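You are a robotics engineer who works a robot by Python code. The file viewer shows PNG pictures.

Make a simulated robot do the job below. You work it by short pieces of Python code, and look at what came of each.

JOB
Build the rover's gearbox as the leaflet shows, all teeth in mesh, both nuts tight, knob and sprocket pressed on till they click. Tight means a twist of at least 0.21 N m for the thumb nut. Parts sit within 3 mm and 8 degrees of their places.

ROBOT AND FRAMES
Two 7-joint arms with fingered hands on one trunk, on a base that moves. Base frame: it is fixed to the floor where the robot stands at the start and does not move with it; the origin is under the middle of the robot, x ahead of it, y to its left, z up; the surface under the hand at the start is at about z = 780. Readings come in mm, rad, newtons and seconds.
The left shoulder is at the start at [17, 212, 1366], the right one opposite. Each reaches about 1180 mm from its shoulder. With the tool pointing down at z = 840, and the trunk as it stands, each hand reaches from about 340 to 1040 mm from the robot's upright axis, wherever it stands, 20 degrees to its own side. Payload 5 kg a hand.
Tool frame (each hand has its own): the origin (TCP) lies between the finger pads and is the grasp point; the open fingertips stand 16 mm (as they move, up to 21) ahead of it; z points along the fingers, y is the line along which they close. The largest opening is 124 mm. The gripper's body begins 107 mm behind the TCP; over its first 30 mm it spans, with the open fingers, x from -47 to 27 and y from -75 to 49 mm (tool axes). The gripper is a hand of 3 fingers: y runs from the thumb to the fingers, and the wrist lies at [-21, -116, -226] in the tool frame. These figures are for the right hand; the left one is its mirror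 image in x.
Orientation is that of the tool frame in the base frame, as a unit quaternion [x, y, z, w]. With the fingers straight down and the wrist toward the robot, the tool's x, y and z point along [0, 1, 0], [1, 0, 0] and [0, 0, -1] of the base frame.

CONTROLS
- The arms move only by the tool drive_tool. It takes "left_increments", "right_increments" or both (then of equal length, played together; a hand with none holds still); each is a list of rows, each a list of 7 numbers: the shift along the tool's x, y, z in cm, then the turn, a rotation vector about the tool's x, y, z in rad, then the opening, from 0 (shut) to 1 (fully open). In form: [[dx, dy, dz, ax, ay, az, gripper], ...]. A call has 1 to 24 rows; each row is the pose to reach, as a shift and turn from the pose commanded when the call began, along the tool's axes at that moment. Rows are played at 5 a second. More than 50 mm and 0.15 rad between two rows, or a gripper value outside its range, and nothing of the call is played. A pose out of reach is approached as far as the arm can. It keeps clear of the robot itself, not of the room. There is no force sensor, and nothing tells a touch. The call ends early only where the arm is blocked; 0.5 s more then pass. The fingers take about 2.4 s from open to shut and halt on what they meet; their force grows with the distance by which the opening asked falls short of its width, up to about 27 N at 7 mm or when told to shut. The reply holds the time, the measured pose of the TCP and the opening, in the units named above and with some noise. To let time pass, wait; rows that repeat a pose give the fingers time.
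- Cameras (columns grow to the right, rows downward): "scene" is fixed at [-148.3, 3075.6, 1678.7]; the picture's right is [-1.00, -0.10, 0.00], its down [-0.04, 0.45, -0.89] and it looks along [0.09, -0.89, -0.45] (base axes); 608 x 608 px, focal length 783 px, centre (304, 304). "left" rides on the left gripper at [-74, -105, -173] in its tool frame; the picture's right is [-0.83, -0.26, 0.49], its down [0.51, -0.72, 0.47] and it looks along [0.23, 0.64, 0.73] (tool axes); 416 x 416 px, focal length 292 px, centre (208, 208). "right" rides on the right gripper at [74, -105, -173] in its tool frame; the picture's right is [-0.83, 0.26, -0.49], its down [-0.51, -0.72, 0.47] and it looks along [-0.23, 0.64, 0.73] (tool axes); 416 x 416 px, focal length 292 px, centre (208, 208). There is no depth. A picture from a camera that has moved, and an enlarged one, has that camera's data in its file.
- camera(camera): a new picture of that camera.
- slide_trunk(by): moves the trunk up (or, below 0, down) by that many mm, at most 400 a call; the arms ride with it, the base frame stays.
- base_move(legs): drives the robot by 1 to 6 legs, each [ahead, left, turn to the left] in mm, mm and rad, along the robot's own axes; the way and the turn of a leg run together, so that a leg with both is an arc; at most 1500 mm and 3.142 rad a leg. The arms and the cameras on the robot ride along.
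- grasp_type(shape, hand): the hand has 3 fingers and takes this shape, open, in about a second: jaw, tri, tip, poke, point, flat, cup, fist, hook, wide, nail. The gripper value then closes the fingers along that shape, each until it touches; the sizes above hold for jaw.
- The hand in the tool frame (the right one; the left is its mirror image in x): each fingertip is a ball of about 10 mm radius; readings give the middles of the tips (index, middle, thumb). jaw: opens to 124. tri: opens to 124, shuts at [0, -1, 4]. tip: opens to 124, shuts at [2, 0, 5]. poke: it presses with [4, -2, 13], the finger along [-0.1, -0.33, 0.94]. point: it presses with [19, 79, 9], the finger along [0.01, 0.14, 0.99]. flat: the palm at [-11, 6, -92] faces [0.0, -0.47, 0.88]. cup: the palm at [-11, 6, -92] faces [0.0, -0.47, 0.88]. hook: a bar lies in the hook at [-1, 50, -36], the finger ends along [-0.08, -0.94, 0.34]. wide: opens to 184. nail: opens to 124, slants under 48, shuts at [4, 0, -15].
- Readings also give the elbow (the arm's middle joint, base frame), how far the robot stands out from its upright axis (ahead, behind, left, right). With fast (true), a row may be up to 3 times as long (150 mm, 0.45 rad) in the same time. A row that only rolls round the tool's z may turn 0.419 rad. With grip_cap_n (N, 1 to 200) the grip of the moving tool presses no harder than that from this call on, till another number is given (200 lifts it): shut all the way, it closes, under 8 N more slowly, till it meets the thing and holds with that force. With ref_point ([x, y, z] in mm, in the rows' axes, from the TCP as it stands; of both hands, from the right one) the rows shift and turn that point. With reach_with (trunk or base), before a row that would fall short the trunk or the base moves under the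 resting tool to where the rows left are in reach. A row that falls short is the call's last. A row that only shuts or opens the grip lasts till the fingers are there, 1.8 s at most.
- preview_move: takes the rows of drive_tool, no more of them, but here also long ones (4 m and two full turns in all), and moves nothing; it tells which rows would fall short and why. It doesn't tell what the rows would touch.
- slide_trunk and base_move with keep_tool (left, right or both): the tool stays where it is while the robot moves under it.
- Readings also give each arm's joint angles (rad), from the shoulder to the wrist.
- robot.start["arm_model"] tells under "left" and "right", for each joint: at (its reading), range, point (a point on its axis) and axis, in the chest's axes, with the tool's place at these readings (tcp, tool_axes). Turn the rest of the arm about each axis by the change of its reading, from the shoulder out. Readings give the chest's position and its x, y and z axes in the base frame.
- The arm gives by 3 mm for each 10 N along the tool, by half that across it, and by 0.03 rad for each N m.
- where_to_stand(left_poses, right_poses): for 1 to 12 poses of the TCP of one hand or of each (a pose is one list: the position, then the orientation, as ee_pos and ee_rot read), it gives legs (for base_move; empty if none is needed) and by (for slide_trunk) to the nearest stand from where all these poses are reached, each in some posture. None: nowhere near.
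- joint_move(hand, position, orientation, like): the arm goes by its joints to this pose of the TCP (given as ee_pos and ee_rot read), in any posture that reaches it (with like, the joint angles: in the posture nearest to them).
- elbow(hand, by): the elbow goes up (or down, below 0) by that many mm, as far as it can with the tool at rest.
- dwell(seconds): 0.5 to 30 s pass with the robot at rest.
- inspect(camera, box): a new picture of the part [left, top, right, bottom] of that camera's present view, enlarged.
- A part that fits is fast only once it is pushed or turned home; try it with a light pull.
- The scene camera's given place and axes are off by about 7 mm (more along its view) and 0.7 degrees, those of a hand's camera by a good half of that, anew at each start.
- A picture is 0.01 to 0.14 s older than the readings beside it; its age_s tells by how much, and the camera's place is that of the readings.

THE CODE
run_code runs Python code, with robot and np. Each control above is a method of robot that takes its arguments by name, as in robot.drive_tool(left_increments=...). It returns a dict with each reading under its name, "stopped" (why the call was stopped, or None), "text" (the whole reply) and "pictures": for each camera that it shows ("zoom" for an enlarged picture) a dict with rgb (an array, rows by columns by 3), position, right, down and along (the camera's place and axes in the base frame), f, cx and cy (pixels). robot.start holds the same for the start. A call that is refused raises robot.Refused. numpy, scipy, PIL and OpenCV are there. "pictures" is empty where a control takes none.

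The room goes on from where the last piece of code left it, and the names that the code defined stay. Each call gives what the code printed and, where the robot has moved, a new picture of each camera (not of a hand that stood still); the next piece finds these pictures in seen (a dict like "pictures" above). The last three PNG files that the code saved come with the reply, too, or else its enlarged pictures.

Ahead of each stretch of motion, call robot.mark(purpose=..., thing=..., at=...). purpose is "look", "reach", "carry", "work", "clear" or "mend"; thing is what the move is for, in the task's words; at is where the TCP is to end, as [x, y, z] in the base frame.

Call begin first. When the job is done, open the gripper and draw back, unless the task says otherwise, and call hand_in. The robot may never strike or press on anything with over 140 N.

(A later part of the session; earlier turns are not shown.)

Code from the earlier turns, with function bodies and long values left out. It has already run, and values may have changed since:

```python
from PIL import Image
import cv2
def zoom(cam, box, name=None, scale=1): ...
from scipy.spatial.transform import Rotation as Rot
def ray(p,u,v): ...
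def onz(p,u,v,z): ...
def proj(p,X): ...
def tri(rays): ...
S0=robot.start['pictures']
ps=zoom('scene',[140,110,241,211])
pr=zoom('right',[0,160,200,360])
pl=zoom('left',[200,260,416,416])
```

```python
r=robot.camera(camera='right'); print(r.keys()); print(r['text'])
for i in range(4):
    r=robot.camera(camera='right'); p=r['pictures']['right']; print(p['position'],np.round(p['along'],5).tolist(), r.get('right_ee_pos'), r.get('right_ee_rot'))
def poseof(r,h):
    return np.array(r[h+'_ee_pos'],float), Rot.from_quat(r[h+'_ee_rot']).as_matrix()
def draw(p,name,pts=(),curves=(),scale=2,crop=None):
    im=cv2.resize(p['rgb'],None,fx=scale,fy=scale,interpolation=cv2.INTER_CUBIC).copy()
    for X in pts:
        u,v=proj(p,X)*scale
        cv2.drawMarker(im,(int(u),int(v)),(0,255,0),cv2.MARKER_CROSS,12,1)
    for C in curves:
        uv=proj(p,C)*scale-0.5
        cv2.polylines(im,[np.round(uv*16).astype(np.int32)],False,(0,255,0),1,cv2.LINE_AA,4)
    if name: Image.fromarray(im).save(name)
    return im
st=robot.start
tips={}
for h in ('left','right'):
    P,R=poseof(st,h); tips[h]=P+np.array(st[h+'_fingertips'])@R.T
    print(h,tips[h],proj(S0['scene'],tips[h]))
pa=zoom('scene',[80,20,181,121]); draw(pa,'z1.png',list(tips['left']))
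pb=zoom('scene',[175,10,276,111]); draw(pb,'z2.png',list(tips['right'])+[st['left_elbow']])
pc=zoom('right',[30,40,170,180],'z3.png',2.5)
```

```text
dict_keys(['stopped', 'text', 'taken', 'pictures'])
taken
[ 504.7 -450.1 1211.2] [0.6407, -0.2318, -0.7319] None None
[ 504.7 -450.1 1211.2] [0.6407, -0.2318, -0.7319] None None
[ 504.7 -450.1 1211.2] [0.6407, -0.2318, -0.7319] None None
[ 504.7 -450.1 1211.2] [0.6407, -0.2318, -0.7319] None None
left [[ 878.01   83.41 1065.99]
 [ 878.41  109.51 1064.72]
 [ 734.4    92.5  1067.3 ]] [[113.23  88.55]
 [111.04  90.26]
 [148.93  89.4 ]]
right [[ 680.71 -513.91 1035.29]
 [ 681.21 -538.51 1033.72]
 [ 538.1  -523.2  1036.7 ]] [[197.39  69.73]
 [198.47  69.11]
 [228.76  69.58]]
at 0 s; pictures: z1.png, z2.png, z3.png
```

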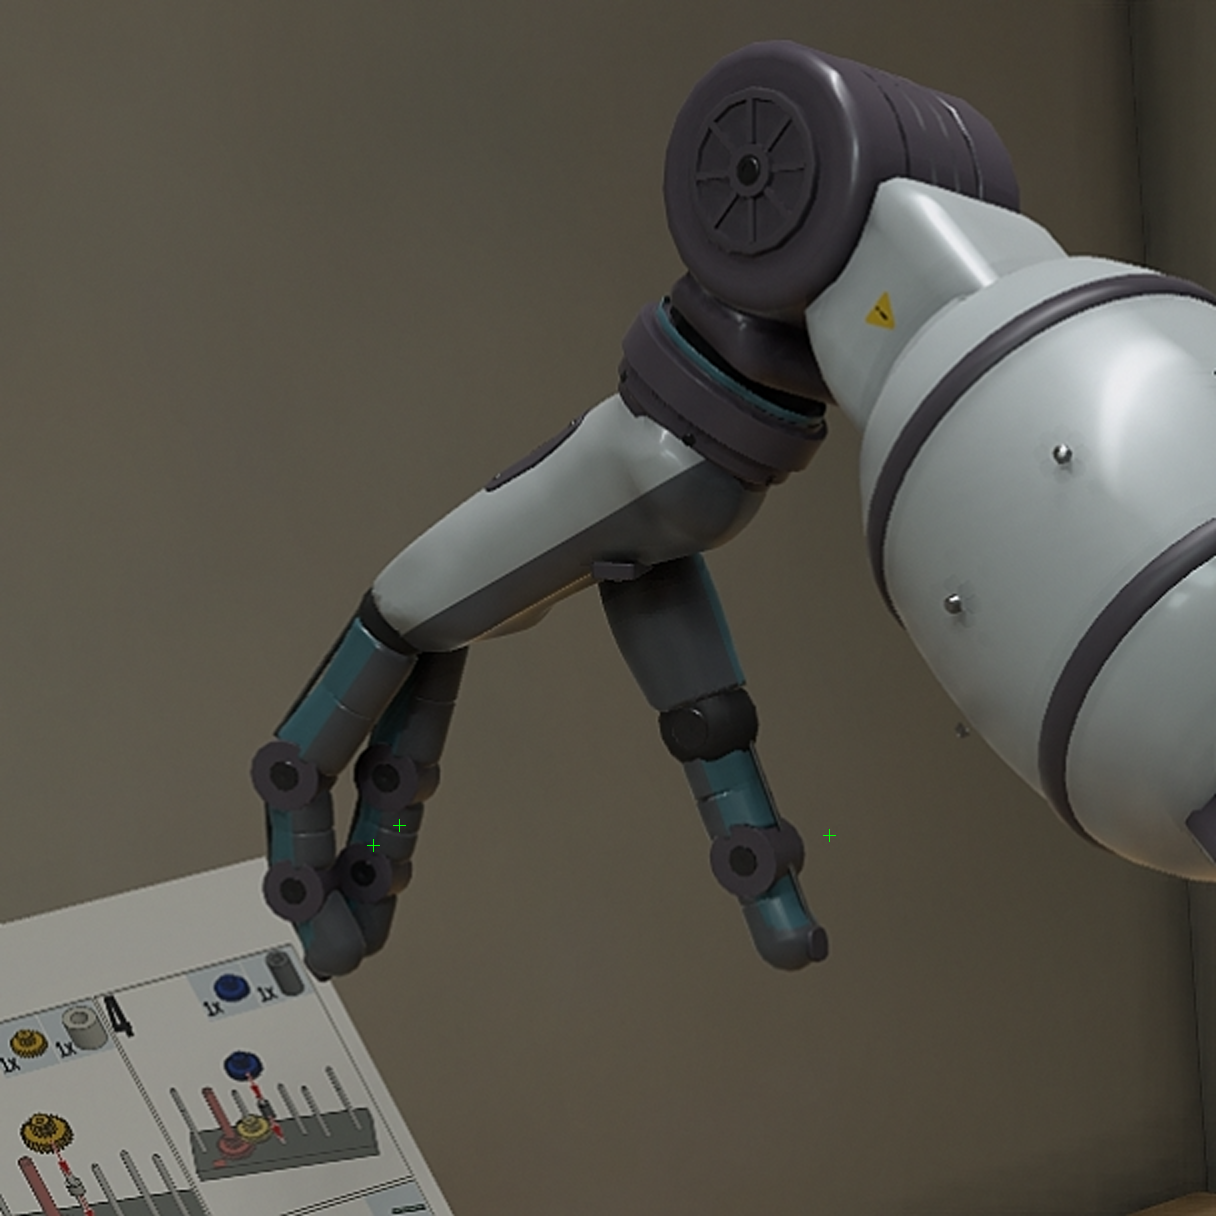

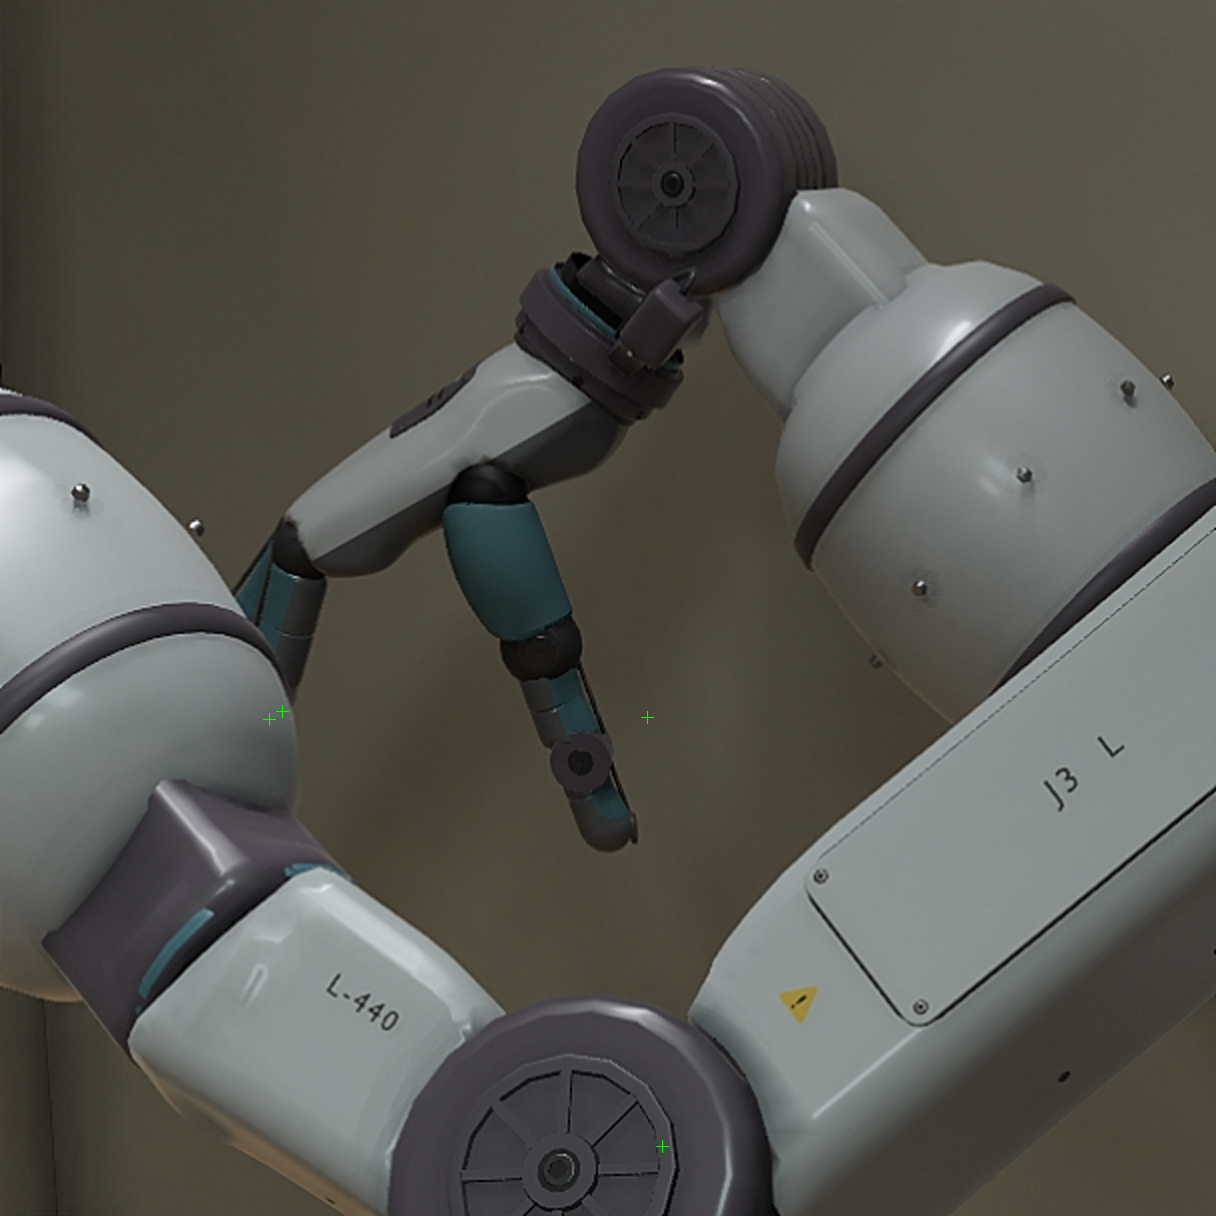

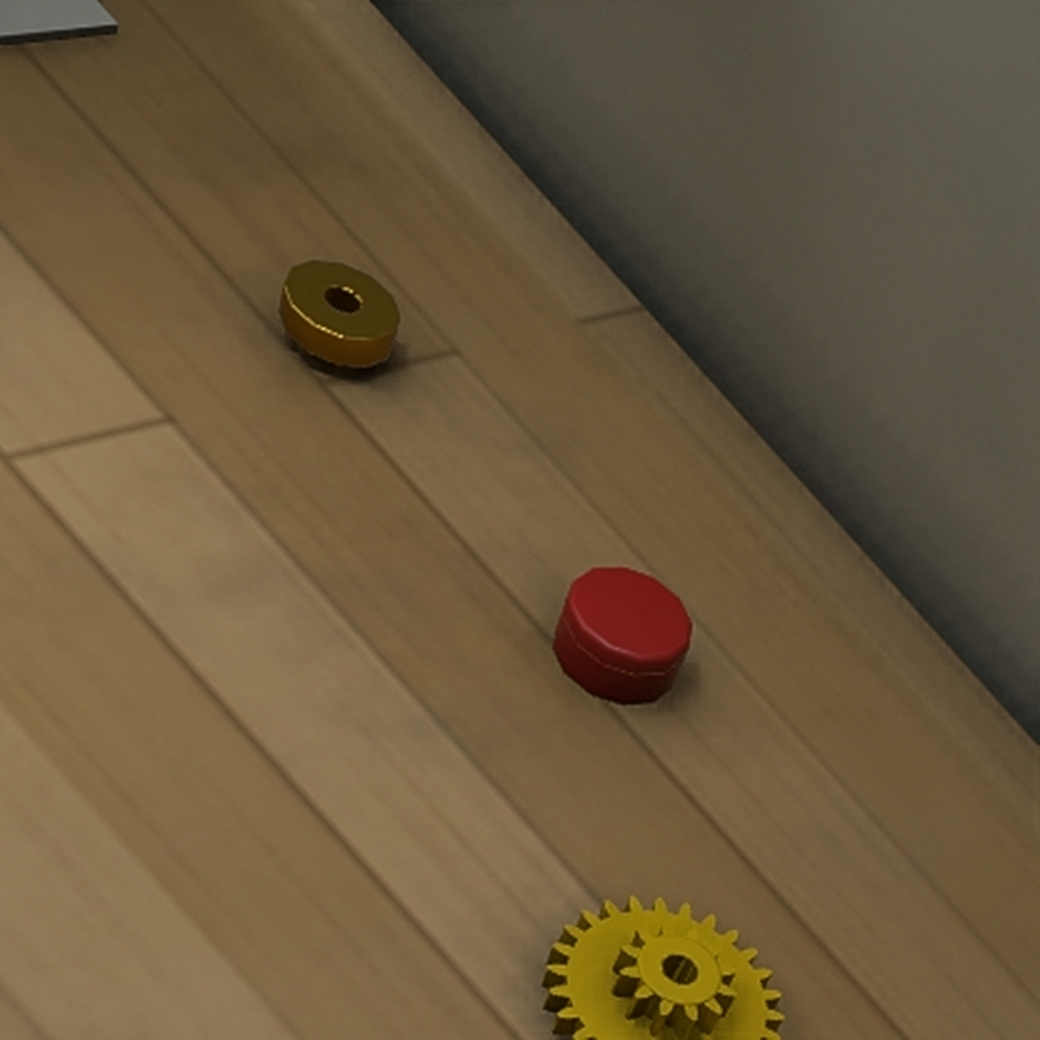

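```python
pd=zoom('scene',[75,110,176,211],'z1.png',2)
pe=zoom('left',[140,330,220,410],'z2.png',2.5)
pf=zoom('right',[140,140,300,416],'z3.png',2.5)
```

```text
at 0 s; pictures: z1.png, z2.png, z3.png
```

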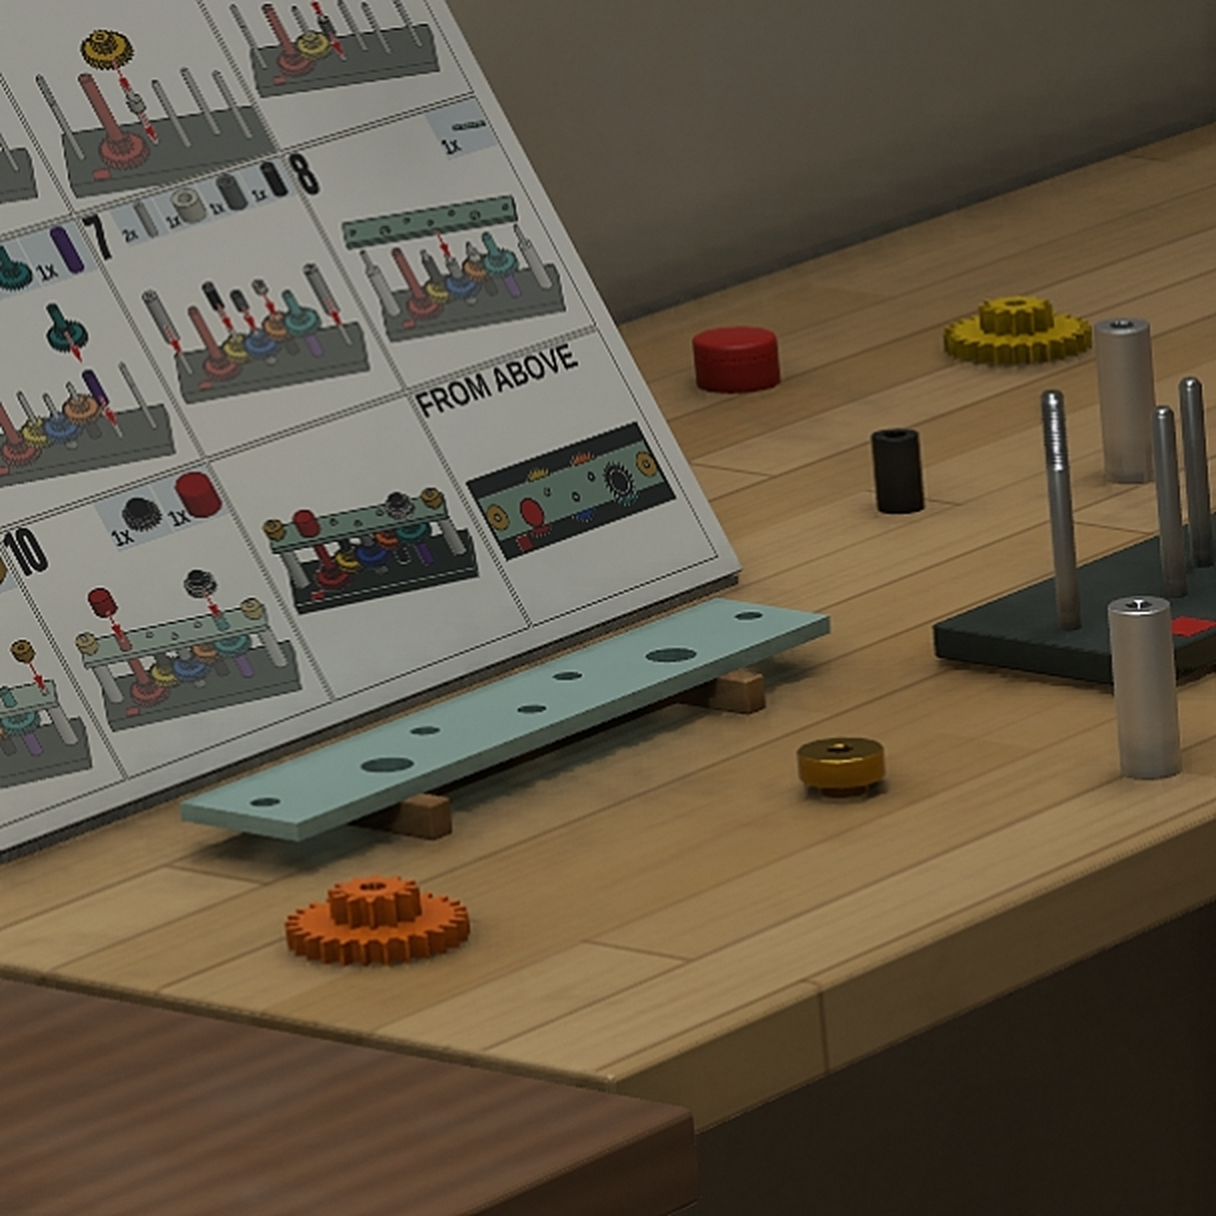

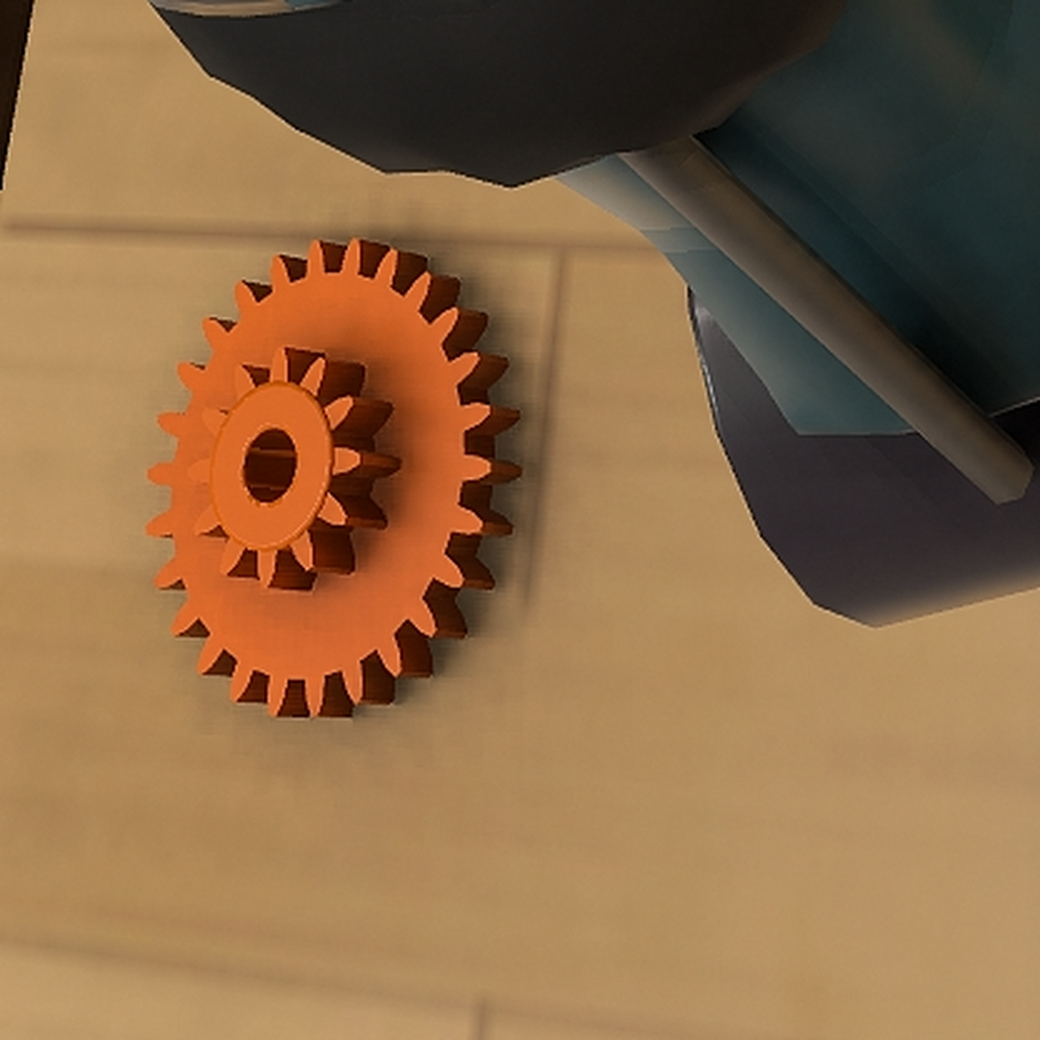

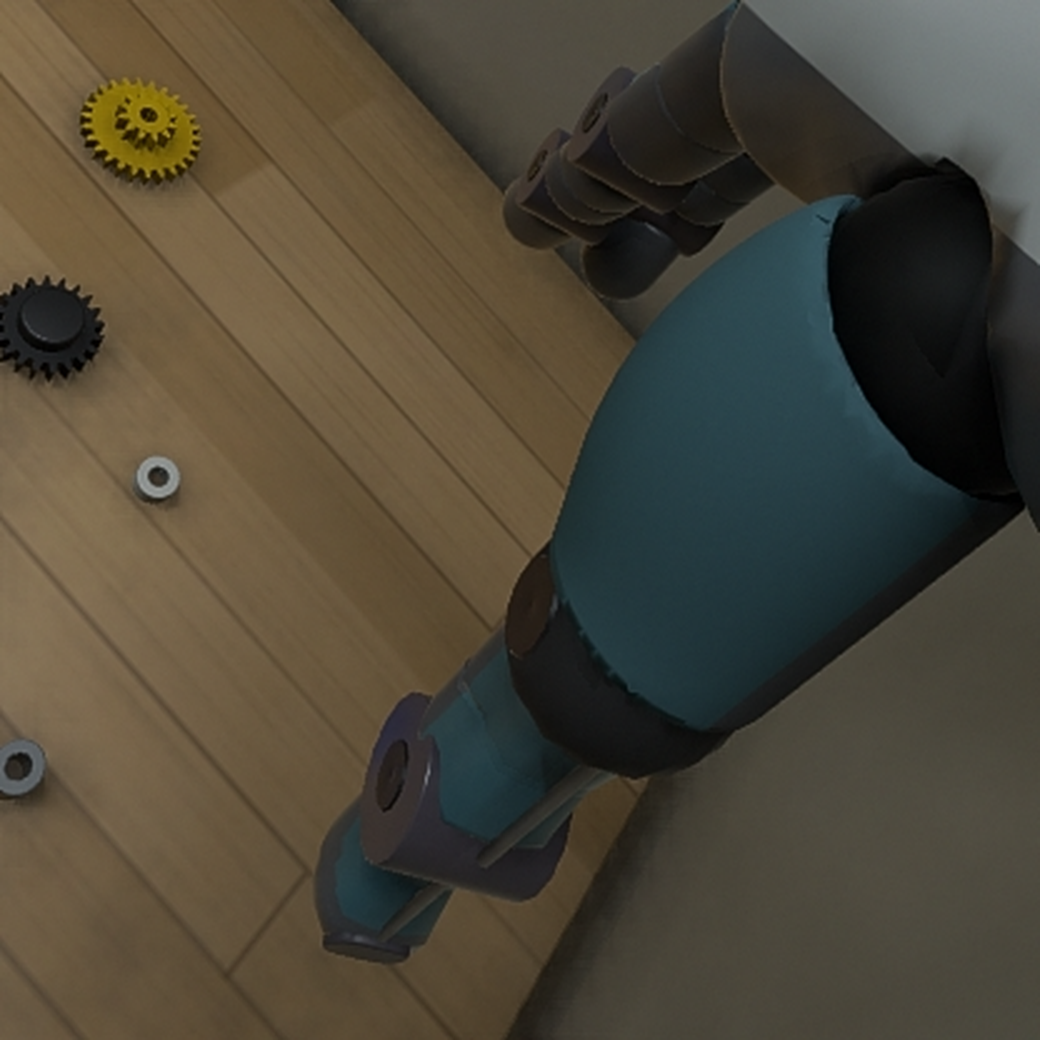

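```python
from scipy.optimize import least_squares
CAL={c:np.zeros(6) for c in ('scene','left','right')}
def camaxes(p):
    M=np.stack([p['right'],p['down'],p['along']],1).astype(float)
    U,_,Vt=np.linalg.svd(M); return U@Vt
def cal(p,cam,d=None):
    d=CAL[cam] if d is None else d
    M=camaxes(p); q=dict(p)
    q['position']=np.array(p['position'])+M@d[:3]
    M2=M@Rot.from_rotvec(d[3:]).as_matrix()
    q['right'],q['down'],q['along']=M2.T
    return q
OBS=[]  # (pic, cam, name, u, v, sigma_px)
FIX={}  # name -> (xyz, sigma)
def ob(p,cam,scale,sig=1.0,**kw):
    for n,(u,v) in kw.items(): OBS.append((p,cam,n,(u+0.5)/scale,(v+0.5)/scale,sig))
ob(ps,'scene',2,0.7,yel=(233,302),blue=(802,304),spr=(532,301),gr2=(954,266),red=(643,207),nut1=(58,748),cornA=(151,626))
ob(ps,'scene',2,1.5,post1=(270,393))
ob(pr,'right',2.5,0.5,yel=(632,54),blue=(298,653),spr=(499,331),gr2=(451,954),red=(5,228))
ob(pl,'left',2.5,0.5,nut1=(366,949),post1=(985,909),cornA=(860,710),h7=(687,503),h6=(511,535),h5=(390,490),h4=(283,541),h3=(182,499),pcA=(723,418),pcB=(753,592),lcorn=(958,262))
ob(pd,'scene',2,0.7,h7=(748,616),h6=(671,654),h5=(567,676),h4=(531,709),h3=(425,731),pcA=(719,598),pcB=(830,615),lcorn=(741,571),org=(372,886),knob=(736,338))
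ob(pd,'scene',2,2,tA=(585,942))
ob(pe,'left',2.5,0.7,org=(270,465)); ob(pe,'left',2.5,3,tA=(563,250))
ob(pc,'right',2.5,0.7,knob=(628,613),yel=(680,968))
ob(pa,'scene',2,2,lt=(786,937),lm=(331,945))
ob(pb,'scene',2,2,rt=(605,824))
FIX['lt']=(tips['left'][2],0.7);FIX['lm']=(tips['left'][1],0.7);FIX['rt']=(tips['right'][2],0.7)
EXTRA=[lambda P:[(P['yel'][2]-P['blue'][2])/0.3,(P['org'][2]-P['blue'][2])/0.3]+[(P[k][2]-P['h7'][2])/0.3 for k in ('h6','h5','h4','h3','pcA','pcB')]]
def BA(verbose=True):
    global PTS
    names=sorted({o[2] for o in OBS})
    X0=[]
    for n in names:
        if n in FIX: X0.append(FIX[n][0])
        else: X0.append(tri([ray(cal(o[0],o[1]),o[3],o[4]) for o in OBS if o[2]==n])[0])
    cams=['scene','left','right']
    sig={'scene':np.array([5,5,10,.008,.008,.008]),'left':np.array([3,3,3,.005,.005,.005]),'right':np.array([3,3,3,.005,.005,.005])}
    def res(x):
        D={c:x[6*i:6*i+6] for i,c in enumerate(cams)}
        P=dict(zip(names,x[18:].reshape(-1,3)))
        r=[];cache={}
        for p,c,n,u,v,s in OBS:
            if id(p) not in cache: cache[id(p)]=cal(p,c,D[c])
            r+=list((proj(cache[id(p)],P[n])-(u,v))/s)
        for c in cams: r+=list(D[c]/sig[c])
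        for n,(X,s) in FIX.items():
            if n in P: r+=list((P[n]-X)/s)
        for e in EXTRA: r+=list(e(P))
        return np.array(r)
    x0=np.concatenate([CAL[c] for c in cams]+X0)
    s=least_squares(res,x0,x_scale=np.concatenate([sig[c] for c in cams]+[np.ones(3*len(names))]),loss='soft_l1',f_scale=2)
    for i,c in enumerate(cams): CAL[c]=s.x[6*i:6*i+6]
    PTS=dict(zip(names,s.x[18:].reshape(-1,3)))
    sd=np.sqrt(np.diag(np.linalg.inv(s.jac.T@s.jac)))
    if verbose:
        for i,c in enumerate(cams): print(c,CAL[c][:3],CAL[c][3:]*1000,'sd',sd[6*i:6*i+3],sd[6*i+3:6*i+6]*1000)
        for i,n in enumerate(names): print(n,PTS[n],sd[18+3*i:21+3*i])
        r=s.fun[:2*len(OBS)].reshape(-1,2)
        print('rms',np.sqrt((r**2).mean()),[(OBS[i][1],OBS[i][2],r[i]) for i in range(len(OBS)) if abs(r[i]).max()>2])
BA()
```

```text
scene [-0.41  0.28  3.35] [10.66  4.64 -0.02] sd [4.58 4.19 7.95] [1.26 1.44 2.21]
left [ 1.32  0.39 -3.26] [-2.6   1.38 -3.86] sd [2.5  2.34 1.59] [4.17 4.08 2.63]
right [-0.68  2.44 -2.51] [ 0.71 -1.23 -3.34] sd [2.58 2.08 1.87] [3.34 4.58 4.31]
blue [ 617.47 -427.43  797.5 ] [1.35 3.26 1.34]
cornA [751.09  13.87 792.69] [1.4  2.91 1.48]
gr2 [ 571.62 -494.54  796.88] [1.4  3.34 1.48]
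h3 [878.27 167.8  797.55] [1.63 2.89 1.4 ]
h4 [851.3  140.11 797.56] [1.57 2.86 1.4 ]
h5 [851.14 101.44 797.58] [1.56 2.88 1.41]
h6 [823.97  73.62 797.67] [1.51 2.87 1.41]
h7 [811.91  24.79 797.6 ] [1.47 2.92 1.39]
knob [ 924.15 -348.74  796.49] [1.6  3.55 1.54]
lcorn [844.23 -75.59 784.55] [1.59 3.27 1.64]
lm [ 878.48  109.51 1064.83] [0.66 0.69 0.65]
lt [ 734.58   92.56 1067.29] [0.66 0.69 0.64]
nut1 [742.29 161.31 793.79] [1.48 2.79 1.39]
org [841.86 333.37 797.52] [1.68 3.08 1.34]
pcA [828.47   3.83 797.58] [1.51 2.98 1.42]
pcB [784.59  21.69 797.65] [1.43 2.91 1.41]
post1 [704.2   14.22 873.88] [1.31 2.75 1.58]
red [ 653.87 -330.08  856.61] [1.33 3.15 1.27]
rt [ 538.16 -523.16 1036.52] [0.67 0.7  0.67]
spr [ 720.54 -424.02  796.8 ] [1.4  3.34 1.43]
tA [857.58 300.04 769.6 ] [2.3  3.36 1.9 ]
yel [ 832.98 -409.49  797.46] [1.48 3.44 1.36]
rms 5.951301921863846 [('scene', 'tA', array([-54.44,  -0.76]))]
at 0 s; pictures: none, as the robot has not moved
```

```python
OBS[:]=[o for o in OBS if o[2]!='tA']
BA()
q=cal(ps,'scene')
ZT=780
def axis_height(q,xy,v):
    zs=np.linspace(770,900,1301); uv=proj(q,np.c_[np.full_like(zs,xy[0]),np.full_like(zs,xy[1]),zs]); return zs[np.argmin(abs(uv[:,1]-v))]
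for n,(u,v,vt) in dict(post1=(287,627,393),a1=(393,594,408),a2=(421,563,379),a3=(515,544,362),a4=(541,515,334),a5=(633,496,316),post2=(696,461,238)).items():
    X=onz(q,u/2,v/2,792.5);print(n,X,axis_height(q,X,vt/2))
for n,(u,v,vt) in dict(so1=(369,769,604),so2=(346,476,325),bk1=(118,507,433),bk2=(1087,384,315),gr1=(813,588,539),gr2=(956,309,266),wh=(1181,427,404),pur=(836,472,376),teal=(937,417,306),red=(656,415,207),blue=(803,352,304)).items():
    X=onz(q,u/2,v/2,ZT+0.5);print(n,X,axis_height(q,X,vt/2))
print('wh1',onz(cal(pr,'right'),645/2.5,554/2.5,789))
print('nut2',onz(cal(pc,'right'),343/2.5,298/2.5,793.8))
print('edge',onz(q,0,495,780),onz(q,608,235,780))
```

```text
scene [-0.41  0.33  3.33] [10.72  4.7  -0.26] sd [4.58 4.19 7.95] [1.26 1.43 2.2 ]
left [ 1.58  0.64 -3.51] [-1.94  0.77 -3.33] sd [2.51 2.34 1.59] [4.11 4.06 2.6 ]
right [-0.68  2.39 -2.53] [ 0.68 -1.32 -3.41] sd [2.58 2.07 1.87] [3.33 4.59 4.32]
blue [ 617.45 -427.39  797.55] [1.35 3.26 1.33]
cornA [751.    13.98 792.72] [1.4  2.91 1.48]
gr2 [ 571.6  -494.49  796.98] [1.4  3.34 1.48]
h3 [878.25 167.89 797.56] [1.63 2.89 1.4 ]
h4 [851.27 140.2  797.57] [1.57 2.87 1.4 ]
h5 [851.1  101.52 797.58] [1.56 2.88 1.41]
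h6 [823.91  73.7  797.67] [1.51 2.88 1.41]
h7 [811.84  24.87 797.6 ] [1.47 2.93 1.39]
knob [ 924.12 -348.67  796.5 ] [1.6  3.55 1.54]
lcorn [844.13 -75.51 784.55] [1.58 3.27 1.63]
lm [ 878.49  109.51 1064.82] [0.66 0.69 0.65]
lt [ 734.58   92.56 1067.29] [0.66 0.69 0.64]
nut1 [742.25 161.43 793.82] [1.48 2.8  1.39]
org [841.92 333.54 797.58] [1.68 3.08 1.34]
pcA [828.4    3.91 797.59] [1.5  2.98 1.42]
pcB [784.51  21.78 797.65] [1.43 2.91 1.41]
post1 [704.06  14.3  873.92] [1.31 2.76 1.58]
red [ 653.84 -330.04  856.67] [1.33 3.14 1.27]
rt [ 538.17 -523.16 1036.54] [0.67 0.7  0.67]
spr [ 720.51 -423.97  796.86] [1.4  3.34 1.43]
yel [ 832.93 -409.43  797.51] [1.48 3.44 1.36]
rms 0.2540079872461518 []
post1 [705.45   9.28 792.5 ] 872.8
a1 [679.58 -34.54 792.5 ] 857.1
a2 [679.42 -74.18 792.5 ] 857.0
a3 [ 652.63 -101.57  792.5 ] 856.7
a4 [ 652.26 -139.98  792.5 ] 857.0
a5 [ 625.53 -168.24  792.5 ] 857.0
post2 [ 613.4  -217.51  792.5 ] 873.1
so1 [647.98 130.36 780.5 ] 835.8
so2 [ 745.55 -228.93  780.5 ] 835.7
bk1 [ 816.41 -179.12  780.5 ] 807.4
bk2 [ 501.28 -386.15  780.5 ] 806.6
gr1 [547.04 -98.74 780.5 ] 797.9
gr2 [ 571.72 -494.31  780.5 ] 797.2
wh [ 455.71 -327.54  780.5 ] 789.1
pur [ 569.87 -252.11  780.5 ] 815.8
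teal [ 548.15 -332.78  780.5 ] 822.0
red [ 652.41 -325.24  780.5 ] 857.9
blue [ 617.08 -422.87  780.5 ] 798.9
wh1 [ 684.52 -491.4   789.  ]
nut2 [ 967.82 -245.28  793.8 ]
edge [703.85 368.74 780.  ] [ 433.24 -270.48  780.  ]
at 0 s; pictures: none, as the robot has not moved
```

```python
from scipy.spatial.transform import Slerp
R0=np.array([[0,1,0],[1,0,0],[0,0,-1.]]).T
def RY(deg): return Rot.from_euler('z',deg,degrees=True).as_matrix()@R0
ST=dict(robot.start); GR={'left':1.0,'right':1.0}; LOG=[]
def upd(r):
    for k,v in r.items():
        if k!='pictures': ST[k]=v
    LOG.append({k:v for k,v in r.items() if k not in('pictures','text')})
    if r.get('stopped'): print('STOPPED',r['stopped'])
    return r
def pose(h): return poseof(ST,h)
def yawof(R):
    return np.degrees(np.arctan2(R[1,1],R[0,1]))
def status(h):
    P,R=pose(h); print(h,'t',ST['time_s'],'P',P,'yaw %.2f'%yawof(R),'z-axis',np.round(R[:,2]*1000,1),'open',ST[h+'_opening'],'tips',ST[h+'_fingertips'])
def rounded(W,rad):
    W=[np.array(w,float) for w in W]; out=[W[0]]
    for i in range(1,len(W)-1):
        a,b,c=W[i-1],W[i],W[i+1]
        la,lc=np.linalg.norm(a-b),np.linalg.norm(c-b)
        ra=min(rad,la*(0.7 if i==1 else .5)); rc=min(rad,lc*(0.7 if i==len(W)-2 else .5))
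        A=b+(a-b)/la*ra; C=b+(c-b)/lc*rc
        for t in np.linspace(0,1,15): out.append((1-t)**2*A+2*t*(1-t)*b+t*t*C)
    out.append(W[-1]); return np.array(out)
def plan(h,wps,R1=None,g=None,v=40,acc=12,rad=50,rs=(0,1),gs=(0,1),n=None,v0=None,v1=None,start=None):
    P0,Ra=pose(h) if start is None else start
    R1=Ra if R1 is None else R1; g0=GR[h]; g=g0 if g is None else g
    C=rounded([P0]+list(wps),rad); s=np.r_[0,np.cumsum(np.linalg.norm(np.diff(C,axis=0),axis=1))]; L=max(s[-1],1e-6)
    rv=Rot.from_matrix(Ra.T@R1).as_rotvec(); ang=np.linalg.norm(rv)
    ss=np.linspace(0,L,400); v0=acc*0.4 if v0 is None else v0; v1=acc*0.3 if v1 is None else v1
    vv=np.minimum(v,np.minimum(np.sqrt(v0**2+2*acc*ss),np.sqrt(v1**2+2*acc*(L-ss))))
    if ang>1e-6:
        m=(ss>=rs[0]*L-v)&(ss<=rs[1]*L+v); vv[m]=np.minimum(vv[m],0.125*(rs[1]-rs[0])*L/ang)
    tt=np.r_[0,np.cumsum(np.diff(ss)/(0.5*(vv[1:]+vv[:-1])))]
    N=max(int(np.ceil(tt[-1])),1) if n is None else n
    sk=np.interp(np.arange(1,N+1)/N*tt[-1],tt,ss); rows=[]
    for x in sk:
        X=np.array([np.interp(x,s,C[:,i]) for i in range(3)])
        fr=np.clip((x/L-rs[0])/(rs[1]-rs[0]),0,1); fg=np.clip((x/L-gs[0])/(gs[1]-gs[0]),0,1)
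        rows.append(list(Ra.T@(X-P0)/10)+list(rv*fr)+[float(g0+(g-g0)*fg)])
    return [[float(a) for a in r] for r in rows]
def drive(left=None,right=None,**kw):
    a={}
    if left is not None and right is not None:
        n=max(len(left),len(right)); left=left+[left[-1]]*(n-len(left)); right=right+[right[-1]]*(n-len(right))
    if left is not None: a['left_increments']=left
    if right is not None: a['right_increments']=right
    r=upd(robot.drive_tool(**a,**kw))
    if left is not None: GR['left']=left[-1][6]
    if right is not None: GR['right']=right[-1][6]
    return r
def go(h,wps,R1=None,g=None,kw={},**k):
    rows=plan(h,wps,R1,g,**k); assert len(rows)<=24,len(rows)
    r=drive(**{h:rows},**kw); status(h); return r
YAW=-22.0
rows=plan('right',[(650,-345,960),(654,-327,895)],RY(YAW),0.36)
print(len(rows)); print(robot.preview_move(right_increments=rows)['text'])
robot.mark(purpose='reach',thing='red gear',at=[654,-327,820])
r=upd(robot.grasp_type(shape='tri',hand='right')); print(r['text'])
r=go('right',[(650,-345,960),(654,-327,895)],RY(YAW),0.36); print(r['text'])
```

```text
10
every row is in reach
right fingertips at the last pose, as now bent (base frame): [[723.0, -346.0, 891.0], [714.0, -370.0, 890.0], [587.0, -301.0, 893.0]]
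time_s: 0.9
left_ee_pos: [806.8, 92.9, 1069.5]
left_ee_rot: [0.707, 0.707, 0.001, 0.0]
left_opening: 123.5
left_shape: jaw
left_fingertips: [[-9.5, 71.1, 3.6], [16.6, 71.5, 4.9], [-0.4, -72.5, 2.1]]
left_joint angles: [0.988, 0.278, -0.525, 1.625, 0.321, -1.628, 0.522]
left_elbow: [377.3, 324.0, 1065.2]
right_ee_pos: [609.7, -522.8, 1038.8]
right_ee_rot: [0.707, 0.707, 0.0, 0.001]
right_opening: 122.7
right_shape: tri
right_fingertips: [[11.9, 70.6, 3.5], [-11.7, 72.8, 4.5], [-0.4, -71.6, 2.1]]
right_joint angles: [0.464, 0.511, 0.391, 1.909, 0.599, -1.7, -0.154]
right_elbow: [165.5, -456.6, 982.8]
trunk travel left (down, up): [-549.0, 14.0]
robot x, y, heading: [-3.0, 1.6, -0.0]
stands out: [903.0, 260.0, 413.0, 608.0]
chest position: [-3.9, -0.1, 1370.7]
chest axes: [[0.984, 0.0, -0.1782], [0.0, 1.0, 0.0], [0.1782, 0.0, 0.984]]
right t 3.4 P [ 654.1 -326.6  895. ] yaw -21.86 z-axis [   -2.2     3.3 -1000. ] open 45.9 tips [[12.2, 30.2, 4.3], [-13.4, 31.0, 4.3], [-0.3, -32.6, 3.7]]
time_s: 3.4
left_ee_pos: [807.0, 93.2, 1069.4]
left_ee_rot: [0.707, 0.707, 0.001, 0.0]
left_opening: 123.5
left_shape: jaw
left_fingertips: [[-9.5, 71.1, 3.6], [16.6, 71.5, 4.9], [-0.4, -72.5, 2.1]]
left_joint angles: [0.99, 0.278, -0.525, 1.627, 0.321, -1.63, 0.522]
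left_elbow: [377.3, 324.0, 1065.2]
right_ee_pos: [654.1, -326.6, 895.0]
right_ee_rot: [0.828, 0.56, 0.0, -0.002]
right_opening: 45.9
right_shape: tri
right_fingertips: [[12.2, 30.2, 4.3], [-13.4, 31.0, 4.3], [-0.3, -32.6, 3.7]]
right_joint angles: [0.384, 0.22, 0.033, 1.927, -0.007, -1.534, 0.367]
right_elbow: [147.1, -319.4, 916.4]
right joints allow a turn about the tool's z of: [2.269, -4.014]
trunk travel left (down, up): [-549.0, 14.0]
robot x, y, heading: [-3.0, 1.6, -0.0]
stands out: [903.0, 260.0, 413.0, 403.0]
chest position: [-3.6, 0.2, 1370.4]
chest axes: [[0.9838, 0.0, -0.1793], [0.0, 1.0, -0.0002], [0.1793, 0.0002, 0.9838]]
at 3 s; pictures: scene, right
```

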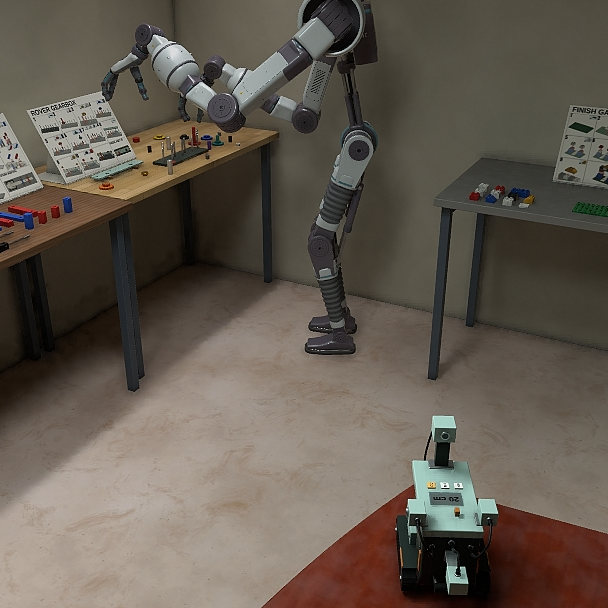

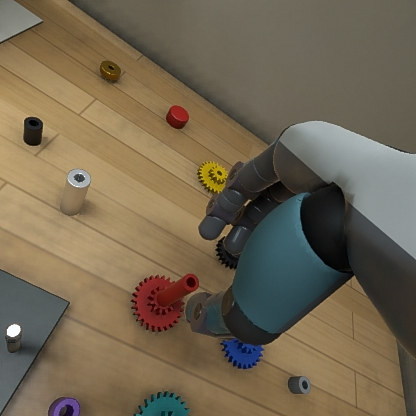

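```python
import time
from scipy.ndimage import map_coordinates, gaussian_filter
FULL={'scene':608,'left':416,'right':416}
CUR={}
def snap(cam):
    CUR[cam]=robot.camera(camera=cam)['pictures'][cam]; return CUR[cam]
def look(cam,X,size=None,mm=None):
    p=cal(CUR[cam],cam); u,v=proj(p,X); N=FULL[cam]
    if size is None: size=int(np.ceil(N/6))
    if mm is not None: size=max(size,int(mm*p['f']/((np.array(X)-p['position'])@p['along'])))
    size=min(size,N)
    l=int(np.clip(round(u-size/2),0,N-size)); t=int(np.clip(round(v-size/2),0,N-size))
    return zoom(cam,[l,t,l+size,t+size])
def circ(c,r,n=72,R=np.eye(3),a0=0,a1=2*np.pi):
    a=np.linspace(a0,a1,n); return np.array(c)+np.c_[r*np.cos(a),r*np.sin(a),0*a]@R.T
def edges(q,uv,nrm,w,sm=1.0,sign=0):
    im=gaussian_filter(q['rgb'].astype(float),(sm,sm,0)); ts=np.arange(-w,w+.01,0.25)
    pp=uv[:,None,:]+nrm[:,None,:]*ts[None,:,None]-0.5
    val=np.stack([map_coordinates(im[...,k],[pp[...,1],pp[...,0]],order=3,mode='nearest') for k in range(3)],-1)
    g=np.gradient(val,axis=1)*4
    m=np.linalg.norm(g,axis=-1) if sign==0 else sign*g.sum(-1)/1.7
    i=m.argmax(1); N=q['rgb'].shape[0]
    ok=(i>0)&(i<len(ts)-1)&(uv.min(1)>3)&(uv.max(1)<N-3)
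    return uv+nrm*ts[i][:,None], m.max(1)*ok
def fitcirc(q,c,r,ws=(10,4,2.5),free_r=True,sign=0,arc=(0,2*np.pi),minm=2.5):
    c=np.array(c,float)
    for w in ws:
        C=circ(c,r,90,a0=arc[0],a1=arc[1]); uv=proj(q,C); t=np.gradient(uv,axis=0); nrm=np.c_[t[:,1],-t[:,0]]; nrm/=np.linalg.norm(nrm,axis=1)[:,None]
        if ((uv-proj(q,c))*nrm).sum()<0: nrm=-nrm
        e,m=edges(q,uv,nrm,w,sign=sign); e=e[m>minm]
        W=np.array([onz(q,u,v,c[2]) for u,v in e])[:,:2]
        mmpx=np.linalg.norm(c-q['position'])/q['f']
        f=lambda x:(np.linalg.norm(W-x[:2],axis=1)-(x[2] if free_r else r))/mmpx
        s=least_squares(f,[c[0],c[1],r],loss='cauchy',f_scale=max(w/4,0.5)); c[:2]=s.x[:2]
        if free_r: r=s.x[2]
    return c,r,(abs(s.fun)<1).sum()/90
def sheet(ims,name,cols=3):
    h=max(i.shape[0] for i in ims);w=max(i.shape[1] for i in ims);rows=-(-len(ims)//cols)
    S=np.zeros((rows*h,min(cols,len(ims))*w,3),np.uint8)
    for k,i in enumerate(ims): S[k//cols*h:k//cols*h+i.shape[0],k%cols*w:k%cols*w+i.shape[1]]=i
    Image.fromarray(S).save(name)
G=dict(red=(653.8,-330,856.7),so2=(745.5,-229,835.7),bk1=(816.4,-179,807),nut2=(967.8,-245.3,793.8),knob=(924,-348.7,796.5),yel=(833,-409.4,797.5),gr2=(571.6,-494.5,797),pur=(570,-252,815.8),post2=(613.4,-217.5,873))
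t0=time.time(); snap('right'); V1={n:look('right',X) for n,X in G.items()}; print(time.time()-t0)
sheet([draw(cal(V1[n],'right'),None,[G[n]],scale=1) for n in G],'z1.png')
```

```text
5.394895553588867
at 3 s; pictures: z1.png
```

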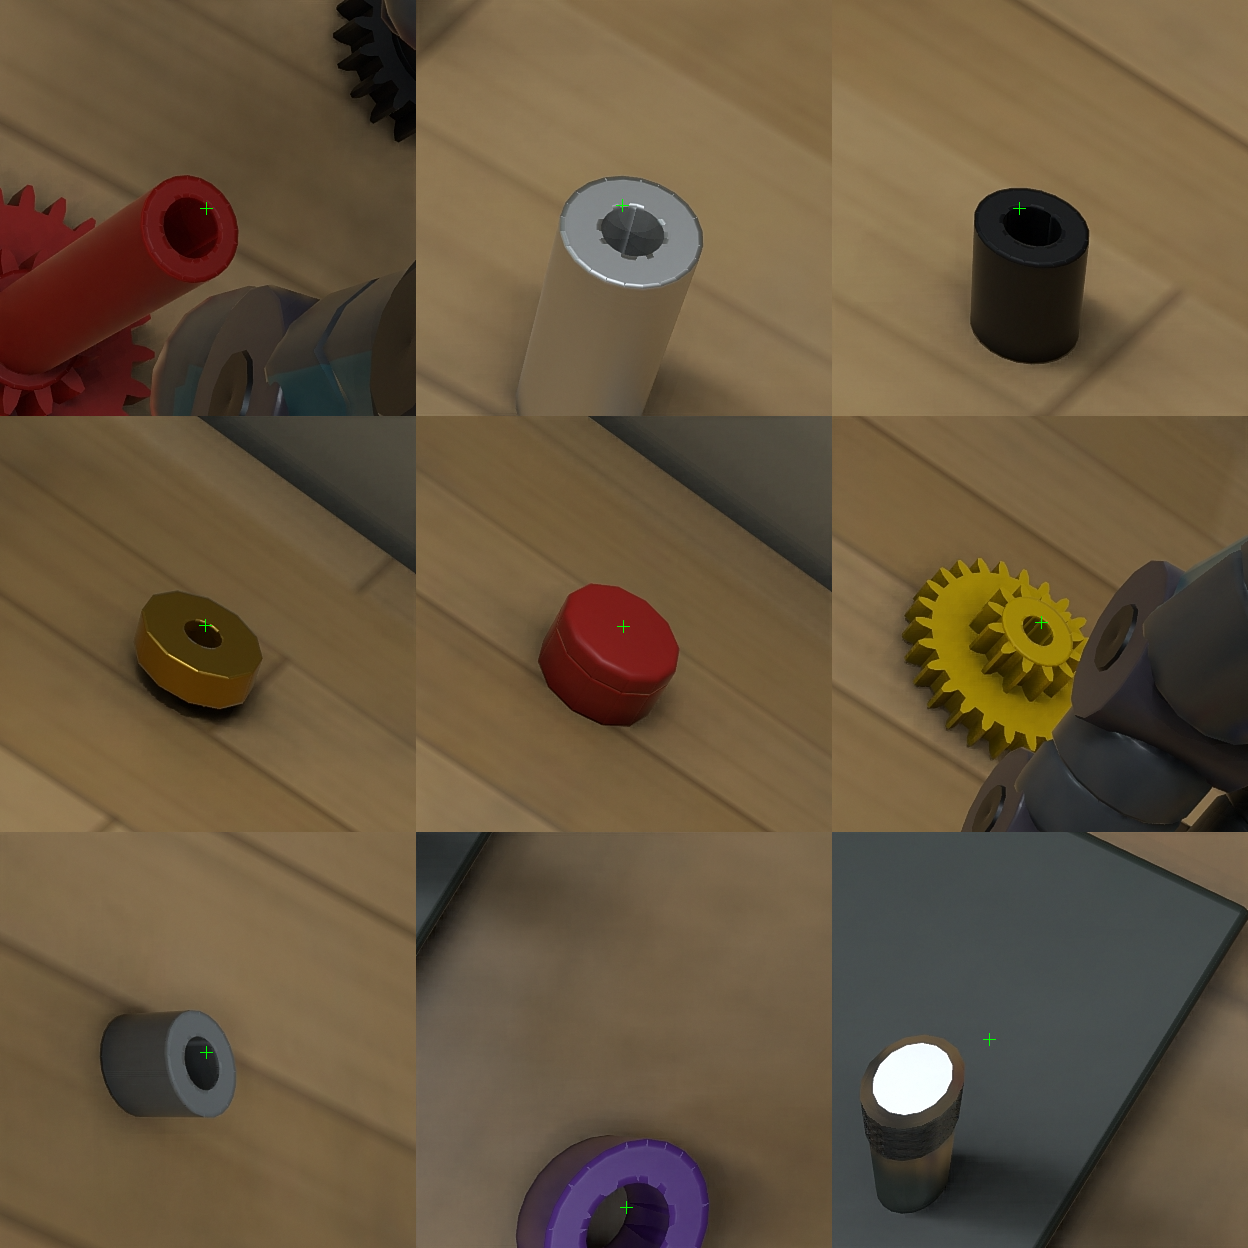

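```python
def obs_sheet(V,cam,names,d,sig=1.0,cols=3,N=416):
    for n,(u,v) in d.items():
        k=names.index(n); OBS.append((V[n],cam,n,u-k%cols*N+0.5,v-k//cols*N+0.5,sig))
obs_sheet(V1,'right',list(G),dict(red=(190,228),so2=(632,231),bk1=(1032,225),nut2=(202,633),knob=(618,636),yel=(1037,630),gr2=(201,1063),post2=(912,1078)))
ob(ps,'scene',2,0.7,so2=(340,325),bk1=(113,433))
ob(ps,'scene',2,1.0,post2=(684,238))
ob(pc,'right',2.5,0.7,nut2=(343,298))
BA()
q=cal(V1['red'],'right')
c,r,ok=fitcirc(q,PTS['red'],7,ws=(5,3,2)); print(c,r,ok)
c2,r2,ok=fitcirc(q,PTS['red'],4,ws=(5,3,2)); print(c2,r2,ok)
im1=draw(q,None,curves=[circ(c,r),circ(c2,r2)],scale=1.5)
q=cal(V1['post2'],'right'); c,r,ok=fitcirc(q,PTS['post2'],2.9,ws=(5,3,2)); print(c,r,ok)
im2=draw(q,None,curves=[circ(c,r),circ(c-[0,0,1],3.75)],scale=1.5)
sheet([im1,im2],'z1.png')
```

```text
scene [ 0.66 -1.64 -1.55] [ 9.93  4.99 -1.81] sd [4.23 4.02 6.99] [1.2  1.27 2.05]
left [ 0.7   1.47 -3.64] [-3.46 -0.43 -2.6 ] sd [2.37 2.32 1.58] [4.13 3.93 2.5 ]
right [-0.7  -0.46 -5.11] [-1.43 -6.53 -7.36] sd [1.58 1.05 1.35] [2.04 2.24 2.15]
bk1 [ 815.33 -177.76  806.84] [0.86 1.33 1.17]
blue [ 616.28 -424.4   797.66] [1.06 1.52 1.11]
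cornA [750.2   15.92 792.59] [1.14 2.53 1.33]
gr2 [ 570.75 -492.33  797.38] [1.15 1.6  1.15]
h3 [877.48 170.07 797.35] [1.33 2.53 1.25]
h4 [850.5  142.33 797.36] [1.28 2.5  1.25]
h5 [850.33 103.6  797.37] [1.27 2.51 1.26]
h6 [823.14  75.73 797.46] [1.22 2.5  1.26]
h7 [811.08  26.86 797.39] [1.18 2.54 1.24]
knob [ 922.59 -344.18  796.13] [0.91 1.23 1.3 ]
lcorn [843.41 -73.52 784.23] [1.27 2.86 1.49]
lm [ 878.55  109.56 1064.73] [0.65 0.69 0.65]
lt [ 734.6    92.57 1067.24] [0.65 0.7  0.64]
nut1 [741.36 163.48 793.8 ] [1.23 2.44 1.23]
nut2 [ 965.39 -240.95  794.42] [1.35 1.21 1.55]
org [841.01 335.91 797.64] [1.41 2.75 1.13]
pcA [827.65   5.9  797.37] [1.21 2.59 1.27]
pcB [783.73  23.74 797.45] [1.15 2.53 1.26]
post1 [703.31  16.07 873.91] [1.09 2.42 1.5 ]
post2 [ 610.45 -209.83  874.42] [1.06 1.55 1.16]
red [ 652.45 -326.2   856.62] [0.98 1.48 1.06]
rt [ 538.15 -523.16 1036.51] [0.67 0.7  0.67]
so2 [ 743.27 -228.07  835.28] [0.9  1.4  1.12]
spr [ 719.53 -420.57  797.  ] [1.   1.41 1.2 ]
yel [ 832.07 -405.51  797.65] [0.89 1.27 1.13]
rms 0.4288293272725867 []
[ 652.54 -326.43  856.62] 7.286221746026522 0.7444444444444445
[ 652.43 -326.22  856.62] 4.273127014093918 1.0
[ 610.43 -209.88  874.42] 2.9990059684657906 1.0
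at 3 s; pictures: z1.png
```

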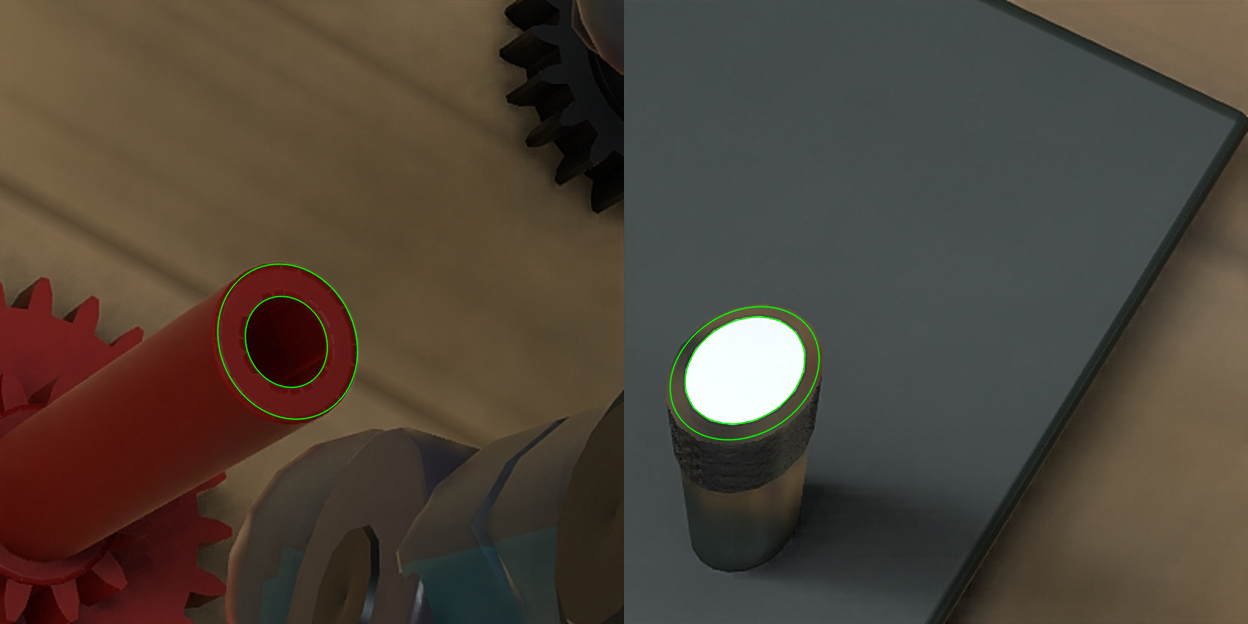

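```python
def tipsW(h):
    P,R=pose(h); return P+np.array(ST[h+'_fingertips'])@R.T
def sphere_outline(q,c,r,n=60):
    d=np.array(c)-q['position']; D=np.linalg.norm(d); d/=D
    a=np.cross(d,[0,0,1.]);a/=np.linalg.norm(a);b=np.cross(d,a)
    return circ(np.array(c)-d*r*r/D,r*np.sqrt(1-r*r/D/D),n,np.stack([a,b,d],1))
T=tipsW('right'); ims=[]
for t in T:
    p=look('right',t); q=cal(p,'right'); ims.append(draw(q,None,curves=[sphere_outline(q,t,10)],scale=1.46))
snap('scene'); p=look('scene',pose('right')[0]-[0,0,40]); q=cal(p,'scene'); ims.append(draw(q,None,curves=[sphere_outline(q,t,10) for t in T],scale=1))
sheet(ims,'z1.png',2)
```

```text
at 3 s; pictures: z1.png
```

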